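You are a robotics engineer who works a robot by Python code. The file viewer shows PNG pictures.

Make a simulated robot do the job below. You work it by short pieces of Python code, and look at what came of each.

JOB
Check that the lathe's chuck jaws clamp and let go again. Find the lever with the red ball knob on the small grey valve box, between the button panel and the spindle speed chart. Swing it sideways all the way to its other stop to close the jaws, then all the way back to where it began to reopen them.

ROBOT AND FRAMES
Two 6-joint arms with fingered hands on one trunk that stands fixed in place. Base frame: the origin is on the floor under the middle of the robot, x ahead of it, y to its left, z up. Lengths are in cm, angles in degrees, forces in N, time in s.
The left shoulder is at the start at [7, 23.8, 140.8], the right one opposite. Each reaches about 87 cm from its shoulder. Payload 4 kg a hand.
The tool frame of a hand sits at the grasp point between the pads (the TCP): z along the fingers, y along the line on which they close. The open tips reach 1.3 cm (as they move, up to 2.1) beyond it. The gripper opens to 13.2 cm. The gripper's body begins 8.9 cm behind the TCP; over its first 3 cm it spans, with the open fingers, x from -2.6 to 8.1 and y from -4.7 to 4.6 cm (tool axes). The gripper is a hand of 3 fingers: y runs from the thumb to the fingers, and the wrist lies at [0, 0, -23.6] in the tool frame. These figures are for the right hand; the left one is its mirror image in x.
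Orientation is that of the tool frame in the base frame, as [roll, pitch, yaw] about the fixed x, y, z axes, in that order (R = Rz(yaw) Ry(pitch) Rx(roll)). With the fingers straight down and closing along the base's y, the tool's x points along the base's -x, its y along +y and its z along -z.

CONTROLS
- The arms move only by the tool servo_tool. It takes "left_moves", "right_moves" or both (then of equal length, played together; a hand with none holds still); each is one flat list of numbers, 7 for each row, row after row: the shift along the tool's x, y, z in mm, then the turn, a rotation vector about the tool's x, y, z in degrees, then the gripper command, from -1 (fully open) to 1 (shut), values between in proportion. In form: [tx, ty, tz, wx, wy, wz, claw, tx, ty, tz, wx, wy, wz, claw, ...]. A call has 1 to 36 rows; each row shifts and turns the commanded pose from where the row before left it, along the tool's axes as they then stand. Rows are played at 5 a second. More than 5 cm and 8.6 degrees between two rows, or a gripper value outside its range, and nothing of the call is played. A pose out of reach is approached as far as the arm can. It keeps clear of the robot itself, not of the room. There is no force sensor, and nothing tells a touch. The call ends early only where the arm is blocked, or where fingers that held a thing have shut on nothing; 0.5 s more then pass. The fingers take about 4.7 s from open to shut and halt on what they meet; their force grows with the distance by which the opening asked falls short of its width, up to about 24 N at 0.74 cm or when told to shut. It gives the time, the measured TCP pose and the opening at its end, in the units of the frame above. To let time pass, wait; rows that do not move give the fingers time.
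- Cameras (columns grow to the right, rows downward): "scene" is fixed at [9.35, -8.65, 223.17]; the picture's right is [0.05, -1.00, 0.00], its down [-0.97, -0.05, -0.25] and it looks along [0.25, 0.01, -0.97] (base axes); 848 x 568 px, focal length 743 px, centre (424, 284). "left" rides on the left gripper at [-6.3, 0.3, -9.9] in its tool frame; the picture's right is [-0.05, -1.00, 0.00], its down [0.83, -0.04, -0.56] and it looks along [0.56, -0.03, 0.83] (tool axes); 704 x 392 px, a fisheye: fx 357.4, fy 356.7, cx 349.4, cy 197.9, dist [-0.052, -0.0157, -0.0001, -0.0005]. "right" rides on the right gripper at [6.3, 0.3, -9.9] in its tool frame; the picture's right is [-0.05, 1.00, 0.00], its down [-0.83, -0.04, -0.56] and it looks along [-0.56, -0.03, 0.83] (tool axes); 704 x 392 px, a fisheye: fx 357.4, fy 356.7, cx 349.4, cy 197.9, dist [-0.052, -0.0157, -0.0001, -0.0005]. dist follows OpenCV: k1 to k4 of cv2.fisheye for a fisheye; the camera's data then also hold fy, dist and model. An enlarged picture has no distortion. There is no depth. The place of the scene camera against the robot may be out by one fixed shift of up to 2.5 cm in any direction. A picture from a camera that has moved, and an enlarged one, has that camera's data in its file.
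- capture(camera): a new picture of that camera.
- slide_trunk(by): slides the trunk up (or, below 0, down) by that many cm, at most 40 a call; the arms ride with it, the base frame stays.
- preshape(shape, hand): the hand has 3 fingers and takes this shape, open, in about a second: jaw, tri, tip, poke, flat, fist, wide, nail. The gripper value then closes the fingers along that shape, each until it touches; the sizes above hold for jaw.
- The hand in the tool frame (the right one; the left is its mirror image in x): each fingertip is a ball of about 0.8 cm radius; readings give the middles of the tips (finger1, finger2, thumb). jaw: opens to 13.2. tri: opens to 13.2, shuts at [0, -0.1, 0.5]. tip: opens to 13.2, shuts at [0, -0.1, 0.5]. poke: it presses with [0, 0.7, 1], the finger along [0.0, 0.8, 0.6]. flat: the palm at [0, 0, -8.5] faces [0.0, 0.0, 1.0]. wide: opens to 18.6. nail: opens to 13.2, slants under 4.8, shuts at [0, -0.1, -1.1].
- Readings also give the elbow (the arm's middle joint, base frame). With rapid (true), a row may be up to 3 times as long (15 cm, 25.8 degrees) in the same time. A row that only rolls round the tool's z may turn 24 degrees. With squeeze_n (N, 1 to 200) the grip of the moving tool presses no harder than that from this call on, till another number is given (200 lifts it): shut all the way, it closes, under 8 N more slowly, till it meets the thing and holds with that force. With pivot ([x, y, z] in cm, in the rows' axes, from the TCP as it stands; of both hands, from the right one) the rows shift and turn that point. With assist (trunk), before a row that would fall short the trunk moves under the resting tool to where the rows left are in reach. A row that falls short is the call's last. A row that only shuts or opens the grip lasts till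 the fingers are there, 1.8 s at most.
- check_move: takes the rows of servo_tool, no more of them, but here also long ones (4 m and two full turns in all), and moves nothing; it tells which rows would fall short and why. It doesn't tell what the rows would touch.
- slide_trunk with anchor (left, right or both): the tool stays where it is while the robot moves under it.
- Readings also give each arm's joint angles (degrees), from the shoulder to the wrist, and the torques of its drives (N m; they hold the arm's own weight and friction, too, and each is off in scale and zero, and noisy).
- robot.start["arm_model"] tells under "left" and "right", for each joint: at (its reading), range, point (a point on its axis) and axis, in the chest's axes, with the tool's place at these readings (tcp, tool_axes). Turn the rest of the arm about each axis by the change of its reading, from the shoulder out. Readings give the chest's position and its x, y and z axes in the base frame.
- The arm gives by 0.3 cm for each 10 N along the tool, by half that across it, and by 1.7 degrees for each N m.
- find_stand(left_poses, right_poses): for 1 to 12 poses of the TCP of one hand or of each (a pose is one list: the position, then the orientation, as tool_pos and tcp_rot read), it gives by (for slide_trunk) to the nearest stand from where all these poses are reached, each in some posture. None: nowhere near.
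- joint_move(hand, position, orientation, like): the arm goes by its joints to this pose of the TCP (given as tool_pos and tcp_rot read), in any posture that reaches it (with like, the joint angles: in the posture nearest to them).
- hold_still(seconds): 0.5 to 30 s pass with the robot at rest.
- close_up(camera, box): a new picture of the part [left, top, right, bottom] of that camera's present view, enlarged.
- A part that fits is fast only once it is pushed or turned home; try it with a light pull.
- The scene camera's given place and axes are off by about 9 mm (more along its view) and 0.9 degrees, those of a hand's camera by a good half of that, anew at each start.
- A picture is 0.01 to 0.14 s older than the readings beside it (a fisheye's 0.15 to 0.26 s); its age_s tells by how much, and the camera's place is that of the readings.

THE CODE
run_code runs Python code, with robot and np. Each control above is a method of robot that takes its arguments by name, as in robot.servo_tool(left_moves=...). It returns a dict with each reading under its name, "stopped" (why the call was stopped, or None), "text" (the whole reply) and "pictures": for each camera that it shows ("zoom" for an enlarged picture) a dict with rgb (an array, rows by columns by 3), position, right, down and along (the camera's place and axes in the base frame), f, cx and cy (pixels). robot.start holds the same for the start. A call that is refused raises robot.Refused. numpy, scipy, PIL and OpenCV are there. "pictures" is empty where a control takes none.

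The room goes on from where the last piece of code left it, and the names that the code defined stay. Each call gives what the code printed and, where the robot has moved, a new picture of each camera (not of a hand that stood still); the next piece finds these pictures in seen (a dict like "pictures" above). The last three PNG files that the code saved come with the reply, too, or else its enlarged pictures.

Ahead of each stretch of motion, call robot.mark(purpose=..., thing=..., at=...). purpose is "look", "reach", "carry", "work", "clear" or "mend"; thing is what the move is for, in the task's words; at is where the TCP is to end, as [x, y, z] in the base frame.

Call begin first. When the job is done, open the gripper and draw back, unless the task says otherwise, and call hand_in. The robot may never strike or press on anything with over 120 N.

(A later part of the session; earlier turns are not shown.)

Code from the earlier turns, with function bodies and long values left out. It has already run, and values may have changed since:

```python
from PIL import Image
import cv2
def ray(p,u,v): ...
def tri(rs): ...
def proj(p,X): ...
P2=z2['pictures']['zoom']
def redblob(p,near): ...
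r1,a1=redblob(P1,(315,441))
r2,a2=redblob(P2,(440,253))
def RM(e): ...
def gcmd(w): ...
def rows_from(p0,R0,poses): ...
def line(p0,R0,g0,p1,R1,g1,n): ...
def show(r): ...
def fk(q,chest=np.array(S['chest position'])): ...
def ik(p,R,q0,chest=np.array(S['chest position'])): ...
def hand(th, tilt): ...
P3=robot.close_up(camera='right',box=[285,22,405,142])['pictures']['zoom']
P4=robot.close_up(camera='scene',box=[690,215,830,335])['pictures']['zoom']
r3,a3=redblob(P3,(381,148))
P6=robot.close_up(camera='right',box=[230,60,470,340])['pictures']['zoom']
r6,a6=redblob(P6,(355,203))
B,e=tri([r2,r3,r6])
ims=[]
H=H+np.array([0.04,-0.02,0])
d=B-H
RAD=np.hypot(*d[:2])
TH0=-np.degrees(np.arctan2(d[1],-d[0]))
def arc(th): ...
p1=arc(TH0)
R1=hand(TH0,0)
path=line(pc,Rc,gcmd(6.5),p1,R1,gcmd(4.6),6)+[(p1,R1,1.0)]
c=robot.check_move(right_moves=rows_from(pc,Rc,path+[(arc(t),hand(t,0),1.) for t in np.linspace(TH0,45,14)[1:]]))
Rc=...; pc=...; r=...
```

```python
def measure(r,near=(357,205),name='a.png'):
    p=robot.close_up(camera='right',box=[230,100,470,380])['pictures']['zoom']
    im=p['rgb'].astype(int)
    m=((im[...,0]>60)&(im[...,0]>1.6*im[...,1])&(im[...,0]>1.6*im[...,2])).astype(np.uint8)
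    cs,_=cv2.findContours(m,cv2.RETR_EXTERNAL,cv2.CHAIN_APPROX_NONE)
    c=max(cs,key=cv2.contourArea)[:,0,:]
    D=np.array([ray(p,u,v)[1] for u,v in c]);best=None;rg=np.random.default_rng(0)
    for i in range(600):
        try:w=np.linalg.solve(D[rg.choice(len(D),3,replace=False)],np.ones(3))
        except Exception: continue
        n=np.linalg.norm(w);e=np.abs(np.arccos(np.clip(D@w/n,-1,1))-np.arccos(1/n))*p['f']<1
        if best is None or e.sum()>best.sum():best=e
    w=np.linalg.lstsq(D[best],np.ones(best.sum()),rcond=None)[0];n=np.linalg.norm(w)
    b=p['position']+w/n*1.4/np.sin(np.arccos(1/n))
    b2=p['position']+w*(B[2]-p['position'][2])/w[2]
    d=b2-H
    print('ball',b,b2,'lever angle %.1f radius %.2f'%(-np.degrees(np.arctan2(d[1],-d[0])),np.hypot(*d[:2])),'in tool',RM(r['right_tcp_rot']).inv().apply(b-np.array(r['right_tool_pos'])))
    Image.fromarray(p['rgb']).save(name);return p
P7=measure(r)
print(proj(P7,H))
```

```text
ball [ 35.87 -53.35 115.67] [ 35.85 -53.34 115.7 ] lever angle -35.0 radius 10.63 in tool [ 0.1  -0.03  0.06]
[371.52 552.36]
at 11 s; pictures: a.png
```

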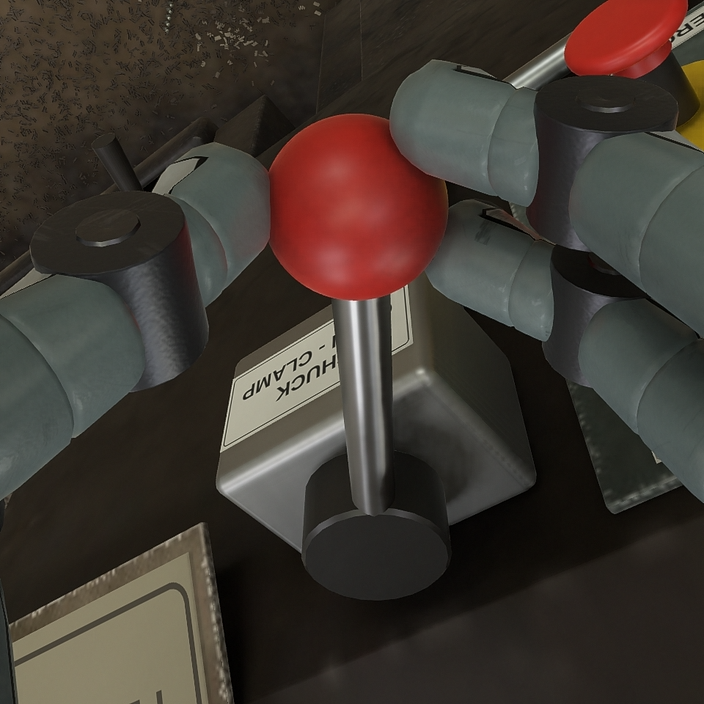

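```python
def swing(a,b,n):
    global pc,Rc
    t=np.arange(1,n+1)/n;s=t*t*(3-2*t)
    path=[(arc(x),hand(x,0),1.) for x in a+(b-a)*s]
    robot.mark(purpose='work',thing='lever with the red ball knob',at=[float(x) for x in arc(b)])
    r=robot.servo_tool(right_moves=rows_from(pc,Rc,path));show(r)
    pc,Rc=path[-1][:2];print('aim',pc)
    return r
r=swing(TH0,34,16);P8=measure(r)
```

```text
t 14.9
stopped None
right_tool_pos [35.41, -65.92, 115.68]
right_tcp_rot [179.8, -0.5, -146.0]
right_gripper_width 2.02
right_fingertips [[1.26, 0.86, 0.51], [-1.15, 1.44, 0.52], [0.01, -2.35, 0.24]]
right_joint angles [-0.2, 124.6, 0.0, 59.0, -59.6, 107.1, 29.6]
right_joint torques [3.45, 15.44, 0.17, -1.89, 1.35, -0.99, -0.06]
right_elbow [10.18, -50.1, 129.12]
chest position [0.07, -0.06, 110.72]
aim [ 35.73 -65.39 115.7 ]
ball [ 35.38 -65.79 115.58] [ 35.32 -65.83 115.7 ] lever angle 34.7 radius 11.24 in tool [-0.05  0.12  0.1 ]
at 15 s; pictures: scene, right, a.png
```

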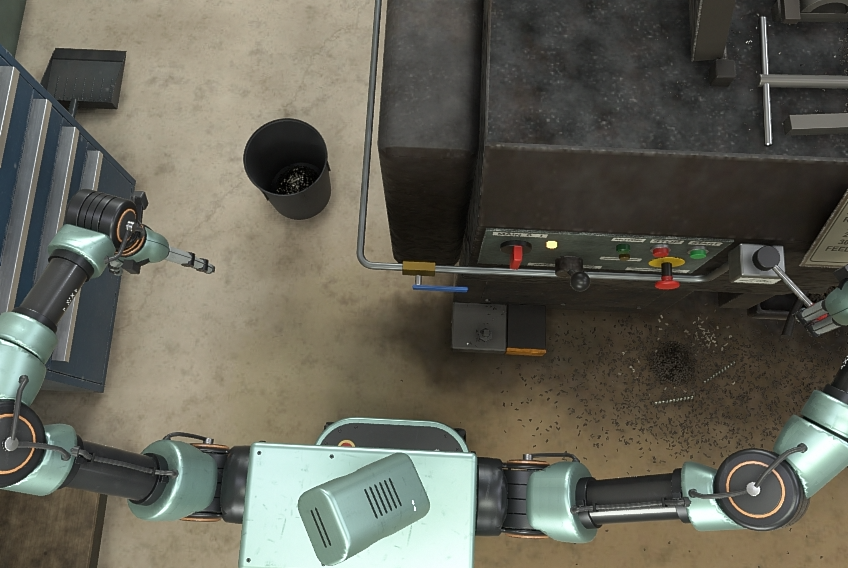

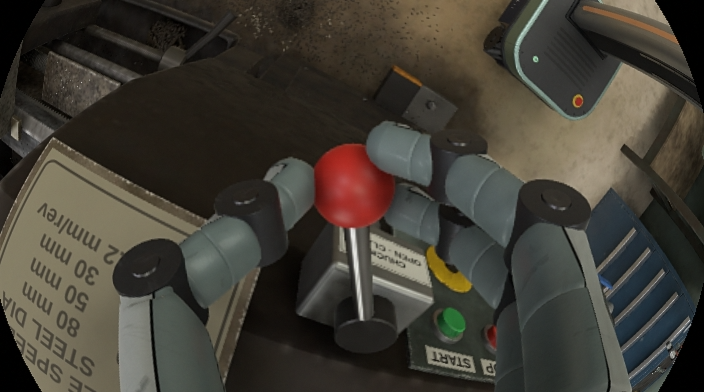

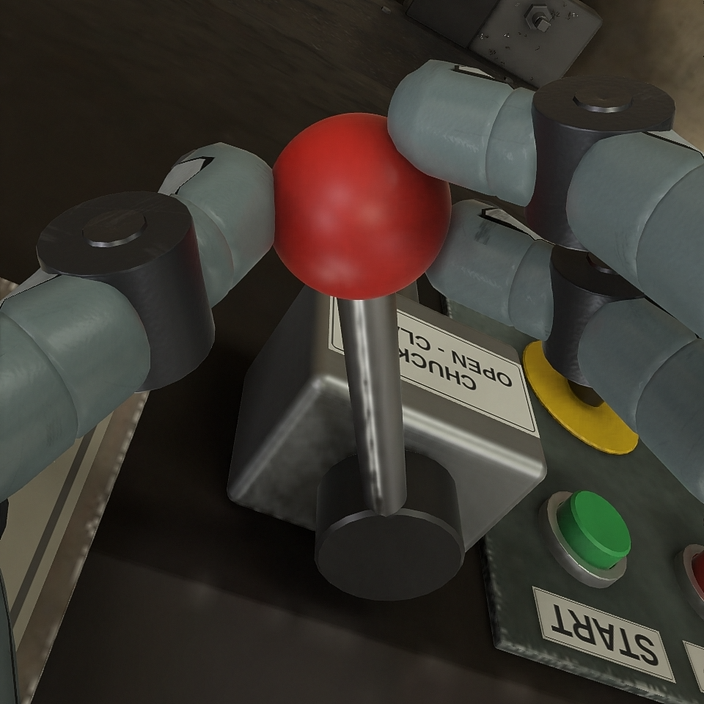

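```python
P9=robot.close_up(camera='scene',box=[700,215,840,335])['pictures']['zoom'];Image.fromarray(P9['rgb']).save('b.png')
def onz(p,u,v,z):
    o,d=ray(p,u,v);return o+d*(z-o[2])/d[2]
def rel(p,ball,hub,fl,fr):
    b=onz(p,*ball,B[2]);h=onz(p,*hub,H[2]);l=onz(p,*fl,112.46);q=onz(p,*fr,112.46)
    d=b-h;e=l-q
    a=-np.degrees(np.arctan2(d[1],-d[0]));c=np.degrees(np.arctan2(-e[0],e[1]))
    print(b,h,l,q,'lever %.1f box %.1f rel %.1f rad %.2f'%(a,c,a-c,np.hypot(*d[:2])))
rel(P7,(358,207),(376,553),(425,373),(220,483))
rel(P8,(361,207),(389,554),(320,381),(543,470))
```

```text
[ 35.89 -53.29 115.7 ] [ 44.64 -59.37 114.38] [ 42.09 -55.99 112.46] [ 42.07 -62.44 112.46] lever -34.8 box -0.2 rel -34.6 rad 10.66
[ 35.29 -65.77 115.7 ] [ 43.87 -59.7  114.38] [ 41.48 -63.03 112.46] [ 41.25 -56.64 112.46] lever 35.3 box -178.0 rel 213.3 rad 10.51
at 15 s; pictures: b.png
```

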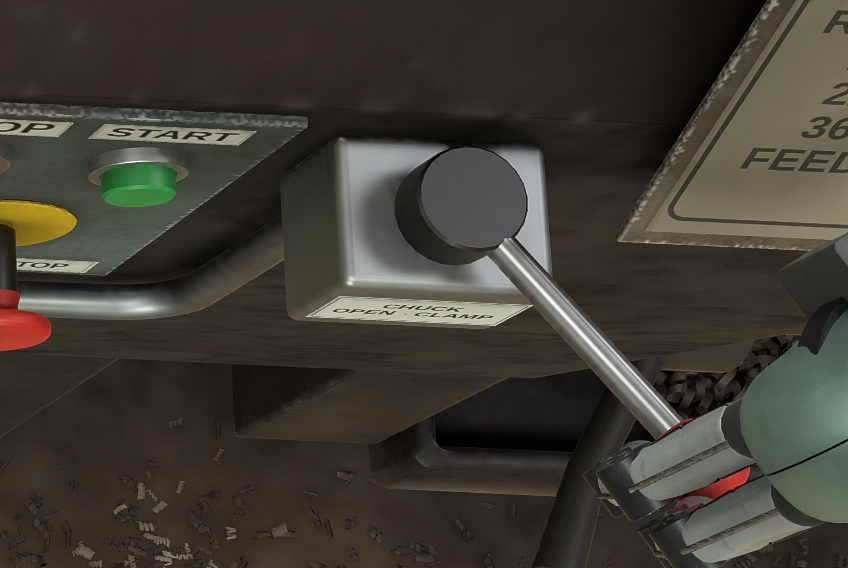

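```python
r=swing(34,39,4);P10=measure(r)
P11=robot.close_up(camera='scene',box=[700,215,840,335])['pictures']['zoom'];Image.fromarray(P11['rgb']).save('b.png')
```

```text
t 16.1
stopped None
right_tool_pos [35.66, -66.11, 115.79]
right_tcp_rot [179.6, -0.1, -141.2]
right_gripper_width 1.95
right_fingertips [[1.17, 1.18, 0.63], [-1.24, 1.47, 0.7], [0.01, -2.11, 0.26]]
right_joint angles [-3.0, 125.3, 0.0, 56.1, -58.0, 106.7, 22.9]
right_joint torques [3.77, 16.24, 0.06, -3.18, 0.44, -3.86, -0.13]
right_elbow [10.86, -50.04, 129.09]
chest position [-0.17, 0.04, 110.76]
aim [ 36.28 -66.14 115.7 ]
ball [ 35.31 -65.95 115.58] [ 35.25 -66.   115.7 ] lever angle 35.2 radius 11.39 in tool [0.18 0.34 0.22]
at 16 s; pictures: scene, right, a.png, b.png
```

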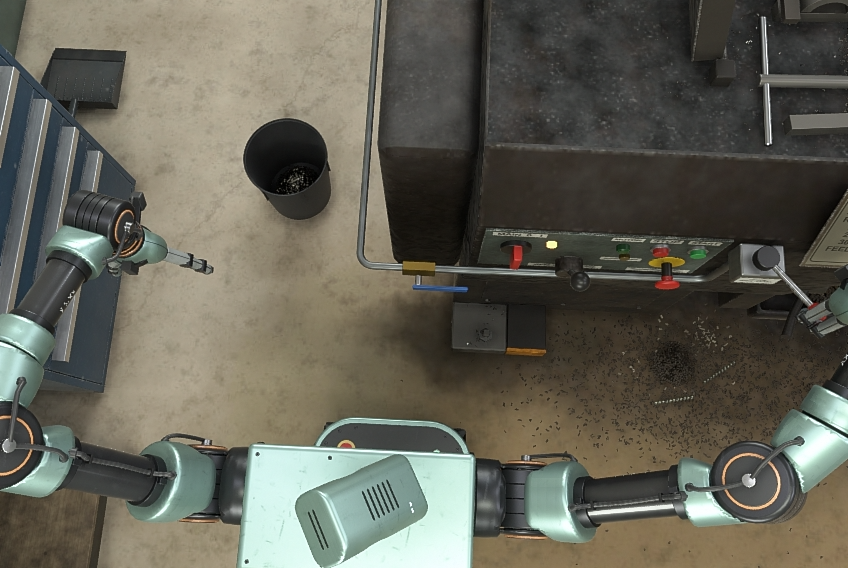

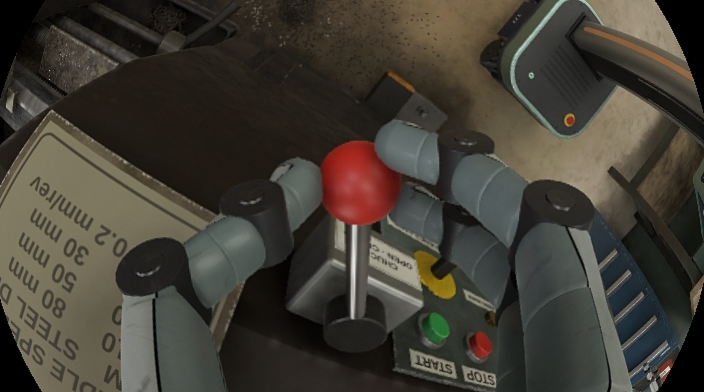

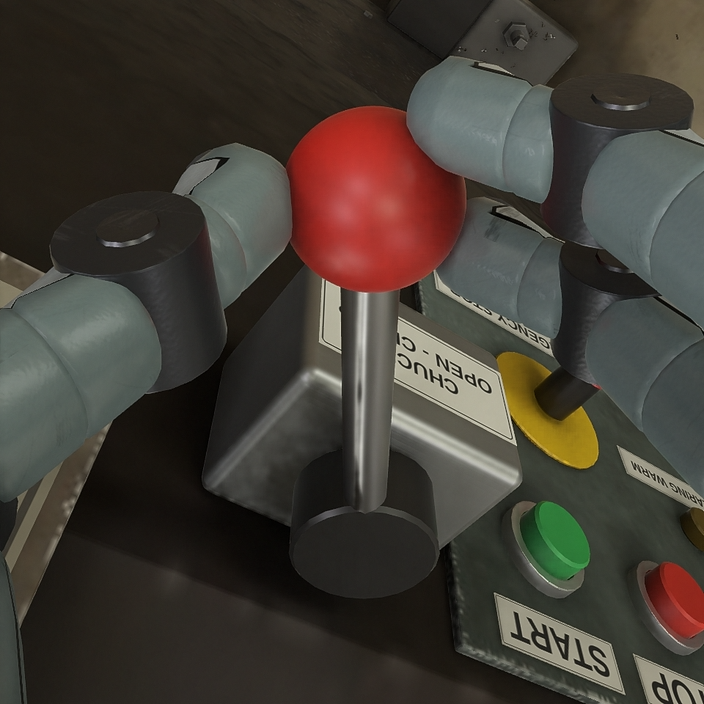

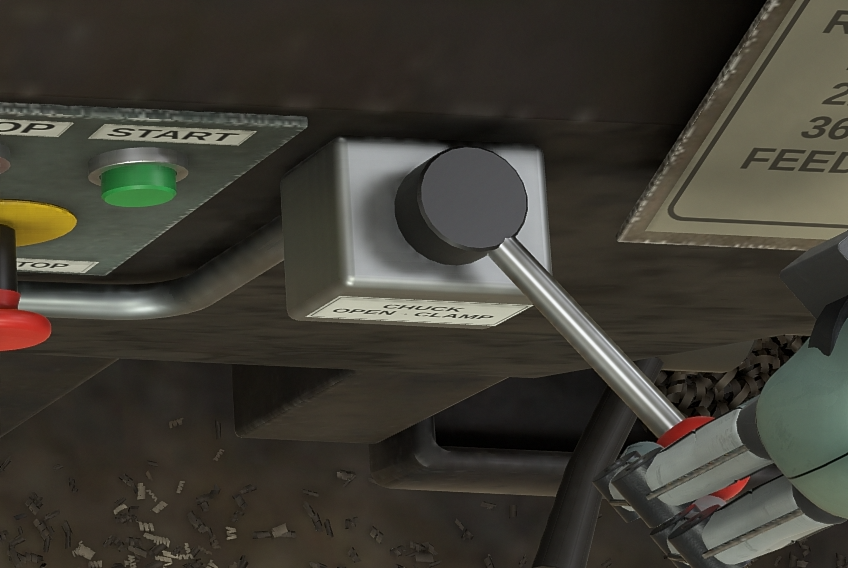

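```python
Hs=onz(P4,474,198,H[2]);o,dd=r1;Bs=o+dd*(B[2]-o[2])/dd[2];d=Bs-Hs
a0=-np.degrees(np.arctan2(d[1],-d[0]));rs=np.hypot(*d[:2]);print(Hs,Bs,a0,rs)
def overlay(p,angs):
    im=cv2.resize(p['rgb'],None,fx=2,fy=2,interpolation=cv2.INTER_CUBIC)
    for a,col in angs:
        t=np.radians(a0+a);c=np.array([Hs[0]-rs*np.cos(t),Hs[1]-rs*np.sin(t),B[2]])
        v=c-p['position'];v/=np.linalg.norm(v);e1=np.cross(v,[1,0,0]);e1/=np.linalg.norm(e1);e2=np.cross(v,e1)
        for s in np.radians(np.arange(0,360,8)):
            cv2.circle(im,tuple(int(round(2*x)) for x in proj(p,c+1.4*(np.cos(s)*e1+np.sin(s)*e2))),2,col,-1)
    return im
Image.fromarray(np.hstack([overlay(p,[(70,(0,255,0))])[700:1136,1200:1640] for p in(P9,P11)])).save('a.png')
rel(P10,(376,199),(364,550),(520,476),(310,375))
Image.fromarray(robot.close_up(camera='right',box=[0,0,240,392])['pictures']['zoom']['rgb']).save('b.png')
```

```text
[ 44.06 -59.71 114.38] [ 35.41 -53.57 115.7 ] -35.4049794821592 10.607887900115538
[ 35.21 -65.95 115.7 ] [ 43.83 -59.79 114.38] [ 41.23 -56.67 112.46] [ 41.42 -63.07 112.46] lever 35.5 box 1.7 rel 33.8 rad 10.59
at 16 s; pictures: a.png, b.png
```

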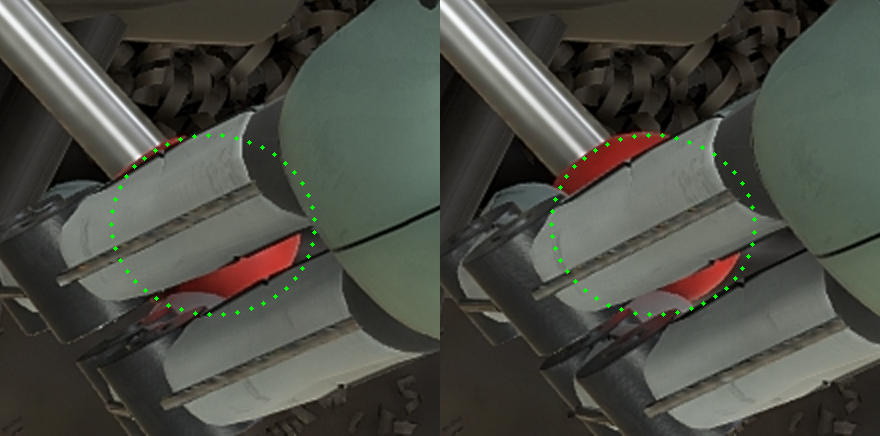

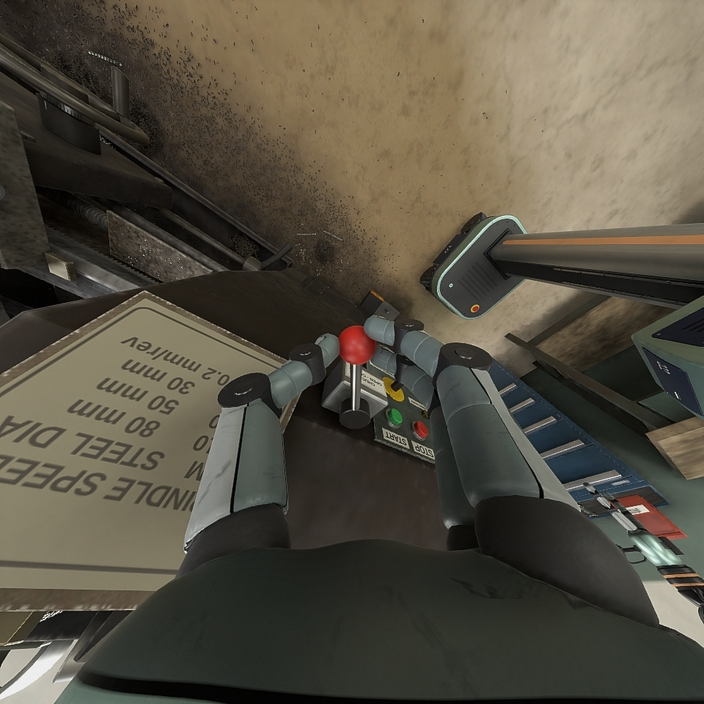

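```python
robot.hold_still(seconds=1.0)
r=swing(39,-36.5,18);P12=measure(r)
P13=robot.close_up(camera='scene',box=[700,215,840,335])['pictures']['zoom']
Image.fromarray(overlay(P13,[(0,(0,255,0))])[500:1100,300:1100]).save('b.png')
```

```text
t 20.9
stopped None
right_tool_pos [35.89, -53.48, 115.85]
right_tcp_rot [-179.7, 0.1, 143.8]
right_gripper_width 2.02
right_fingertips [[1.2, 0.93, 0.49], [-1.19, 1.15, 0.4], [-0.02, -2.43, 0.42]]
right_joint angles [12.2, 126.9, 0.0, 87.0, -54.2, 104.1, 123.6]
right_joint torques [2.58, 10.42, 0.14, -2.19, 0.91, -0.58, 0.07]
right_elbow [5.81, -49.37, 130.65]
chest position [0.09, -0.16, 110.76]
aim [ 36.  -53.1 115.7]
ball [ 35.9  -53.35 115.61] [ 35.85 -53.31 115.7 ] lever angle -35.1 radius 10.64 in tool [0.07 0.11 0.24]
at 21 s; pictures: scene, right, a.png, b.png
```

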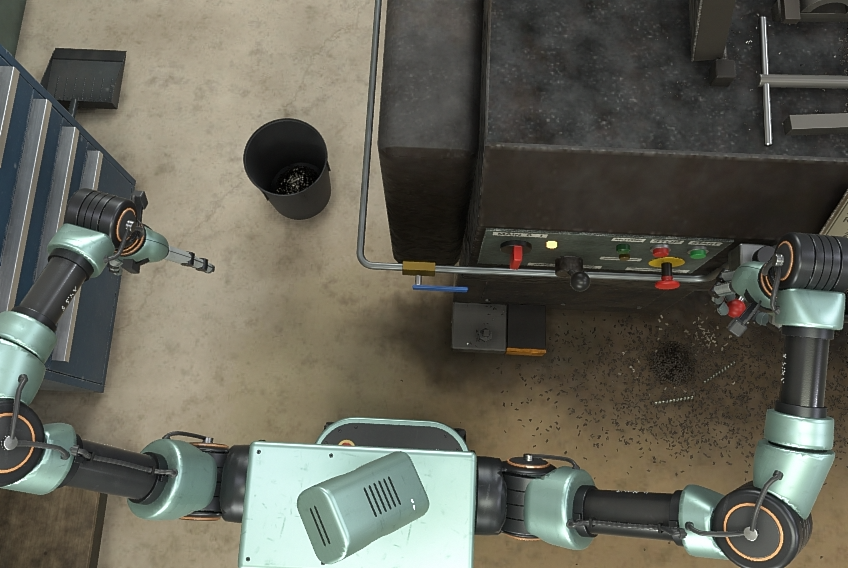

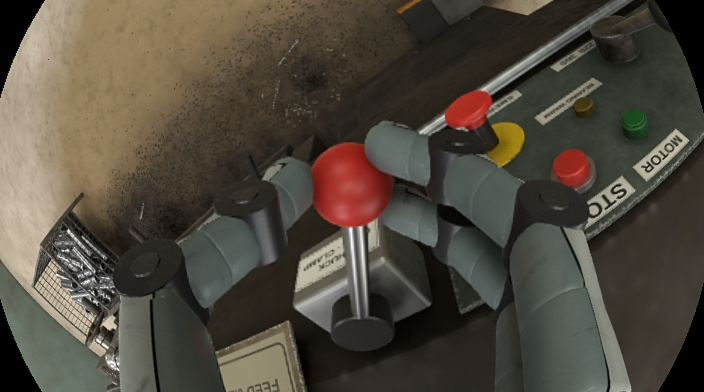

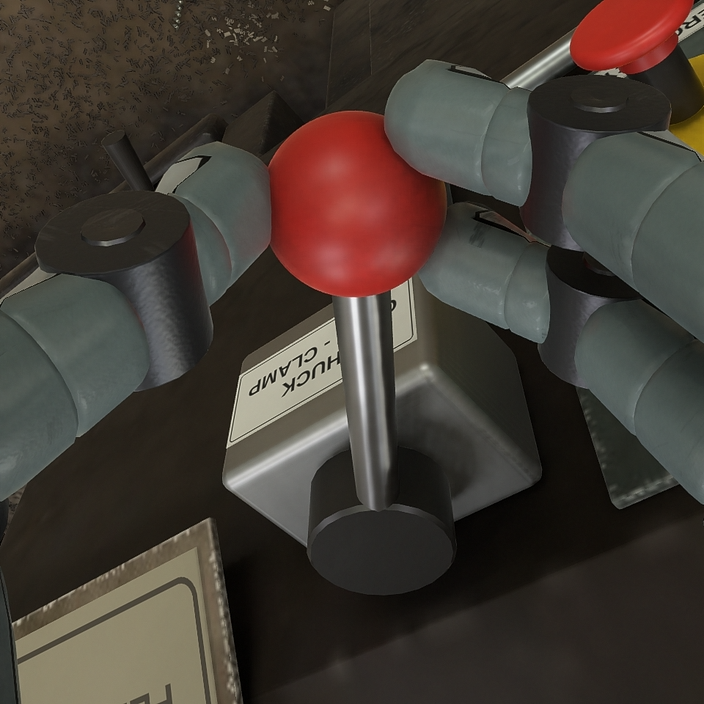

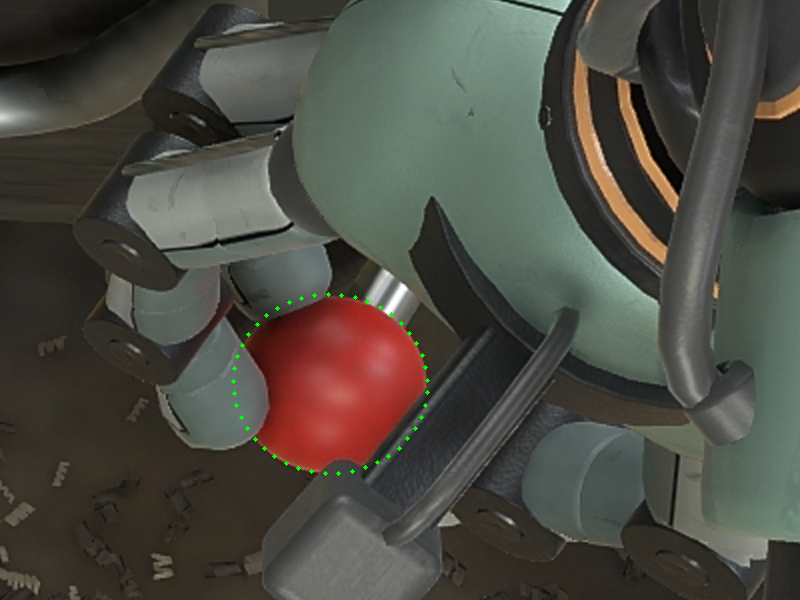

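```python
robot.mark(purpose='clear',thing='lever with the red ball knob',at=[36.0,-53.2,145.8])
r=robot.servo_tool(right_moves=[0,0,0,0,0,0,gcmd(7)]);show(r)
ft=np.array(r['right_fingertips'])
if min(ft[0,1],ft[1,1],-ft[2,1])>3:
    r=robot.slide_trunk(by=30);show(r)
    P14=robot.close_up(camera='scene',box=[700,215,840,335])['pictures']['zoom']
    Image.fromarray(overlay(P14,[(0,(0,255,0))])[200:1100,200:1300]).save('a.png')
    P15=robot.close_up(camera='right',box=[180,250,380,392])['pictures']['zoom'];Image.fromarray(P15['rgb']).save('b.png')
```

```text
t 22.3
stopped None
right_tool_pos [36.14, -53.14, 115.67]
right_tcp_rot [-179.6, 0.1, 143.3]
right_gripper_width 6.99
right_fingertips [[1.16, 4.3, 0.56], [-1.24, 4.19, 0.58], [-0.07, -4.46, 0.37]]
right_joint angles [12.2, 126.8, 0.0, 87.4, -54.1, 103.9, 124.5]
right_joint torques [3.08, 12.79, 0.3, -3.02, 0.02, -0.14, -0.03]
right_elbow [6.03, -49.59, 130.28]
chest position [0.21, 0.0, 110.83]
t 26.4
stopped None
right_tool_pos [36.1, -53.28, 145.63]
right_tcp_rot [-179.6, 0.1, 143.3]
right_gripper_width 6.98
right_fingertips [[1.16, 4.3, 0.56], [-1.24, 4.19, 0.58], [0.01, -4.5, 0.41]]
right_joint angles [12.3, 126.7, 0.0, 87.5, -54.2, 103.8, 124.5]
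right_joint torques [3.14, 12.96, 0.09, -3.43, 0.09, 0.06, -0.08]
right_elbow [6.11, -49.42, 159.98]
chest position [0.27, -0.1, 140.82]
at 26 s; pictures: scene, right, left, a.png, b.png
```

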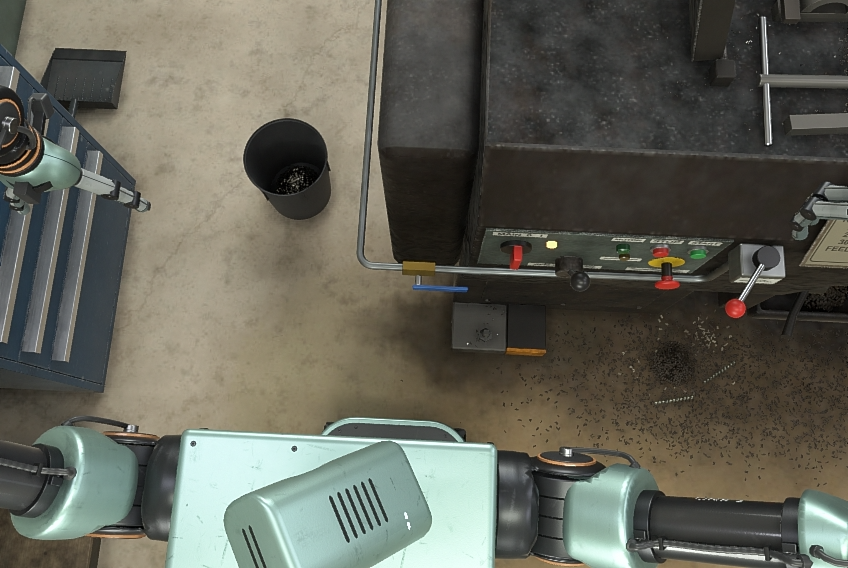

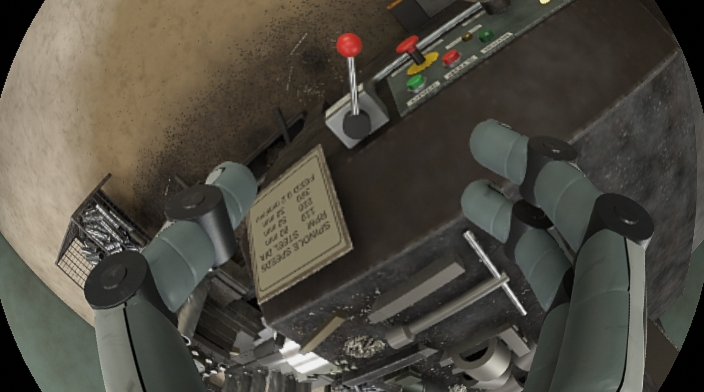

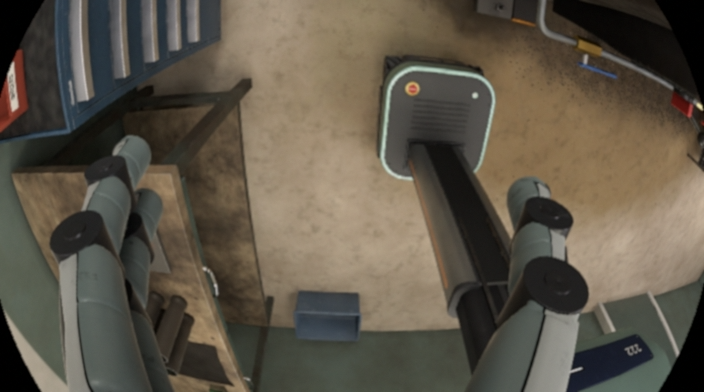

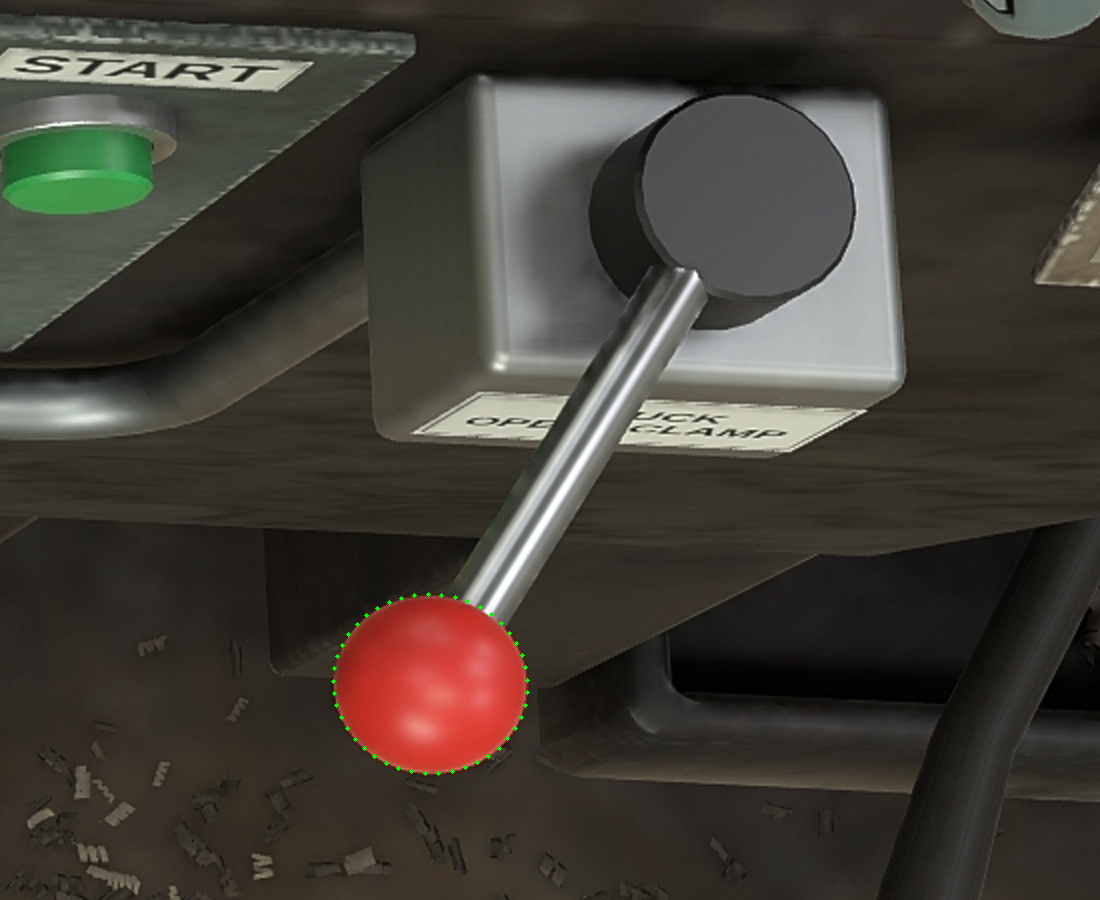

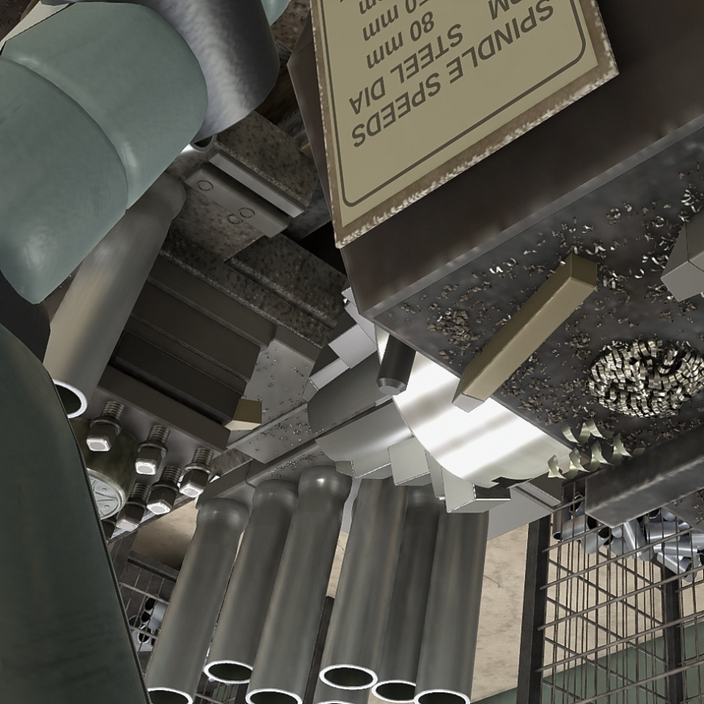

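Request:
hand_in()

```text
Handed in.
```

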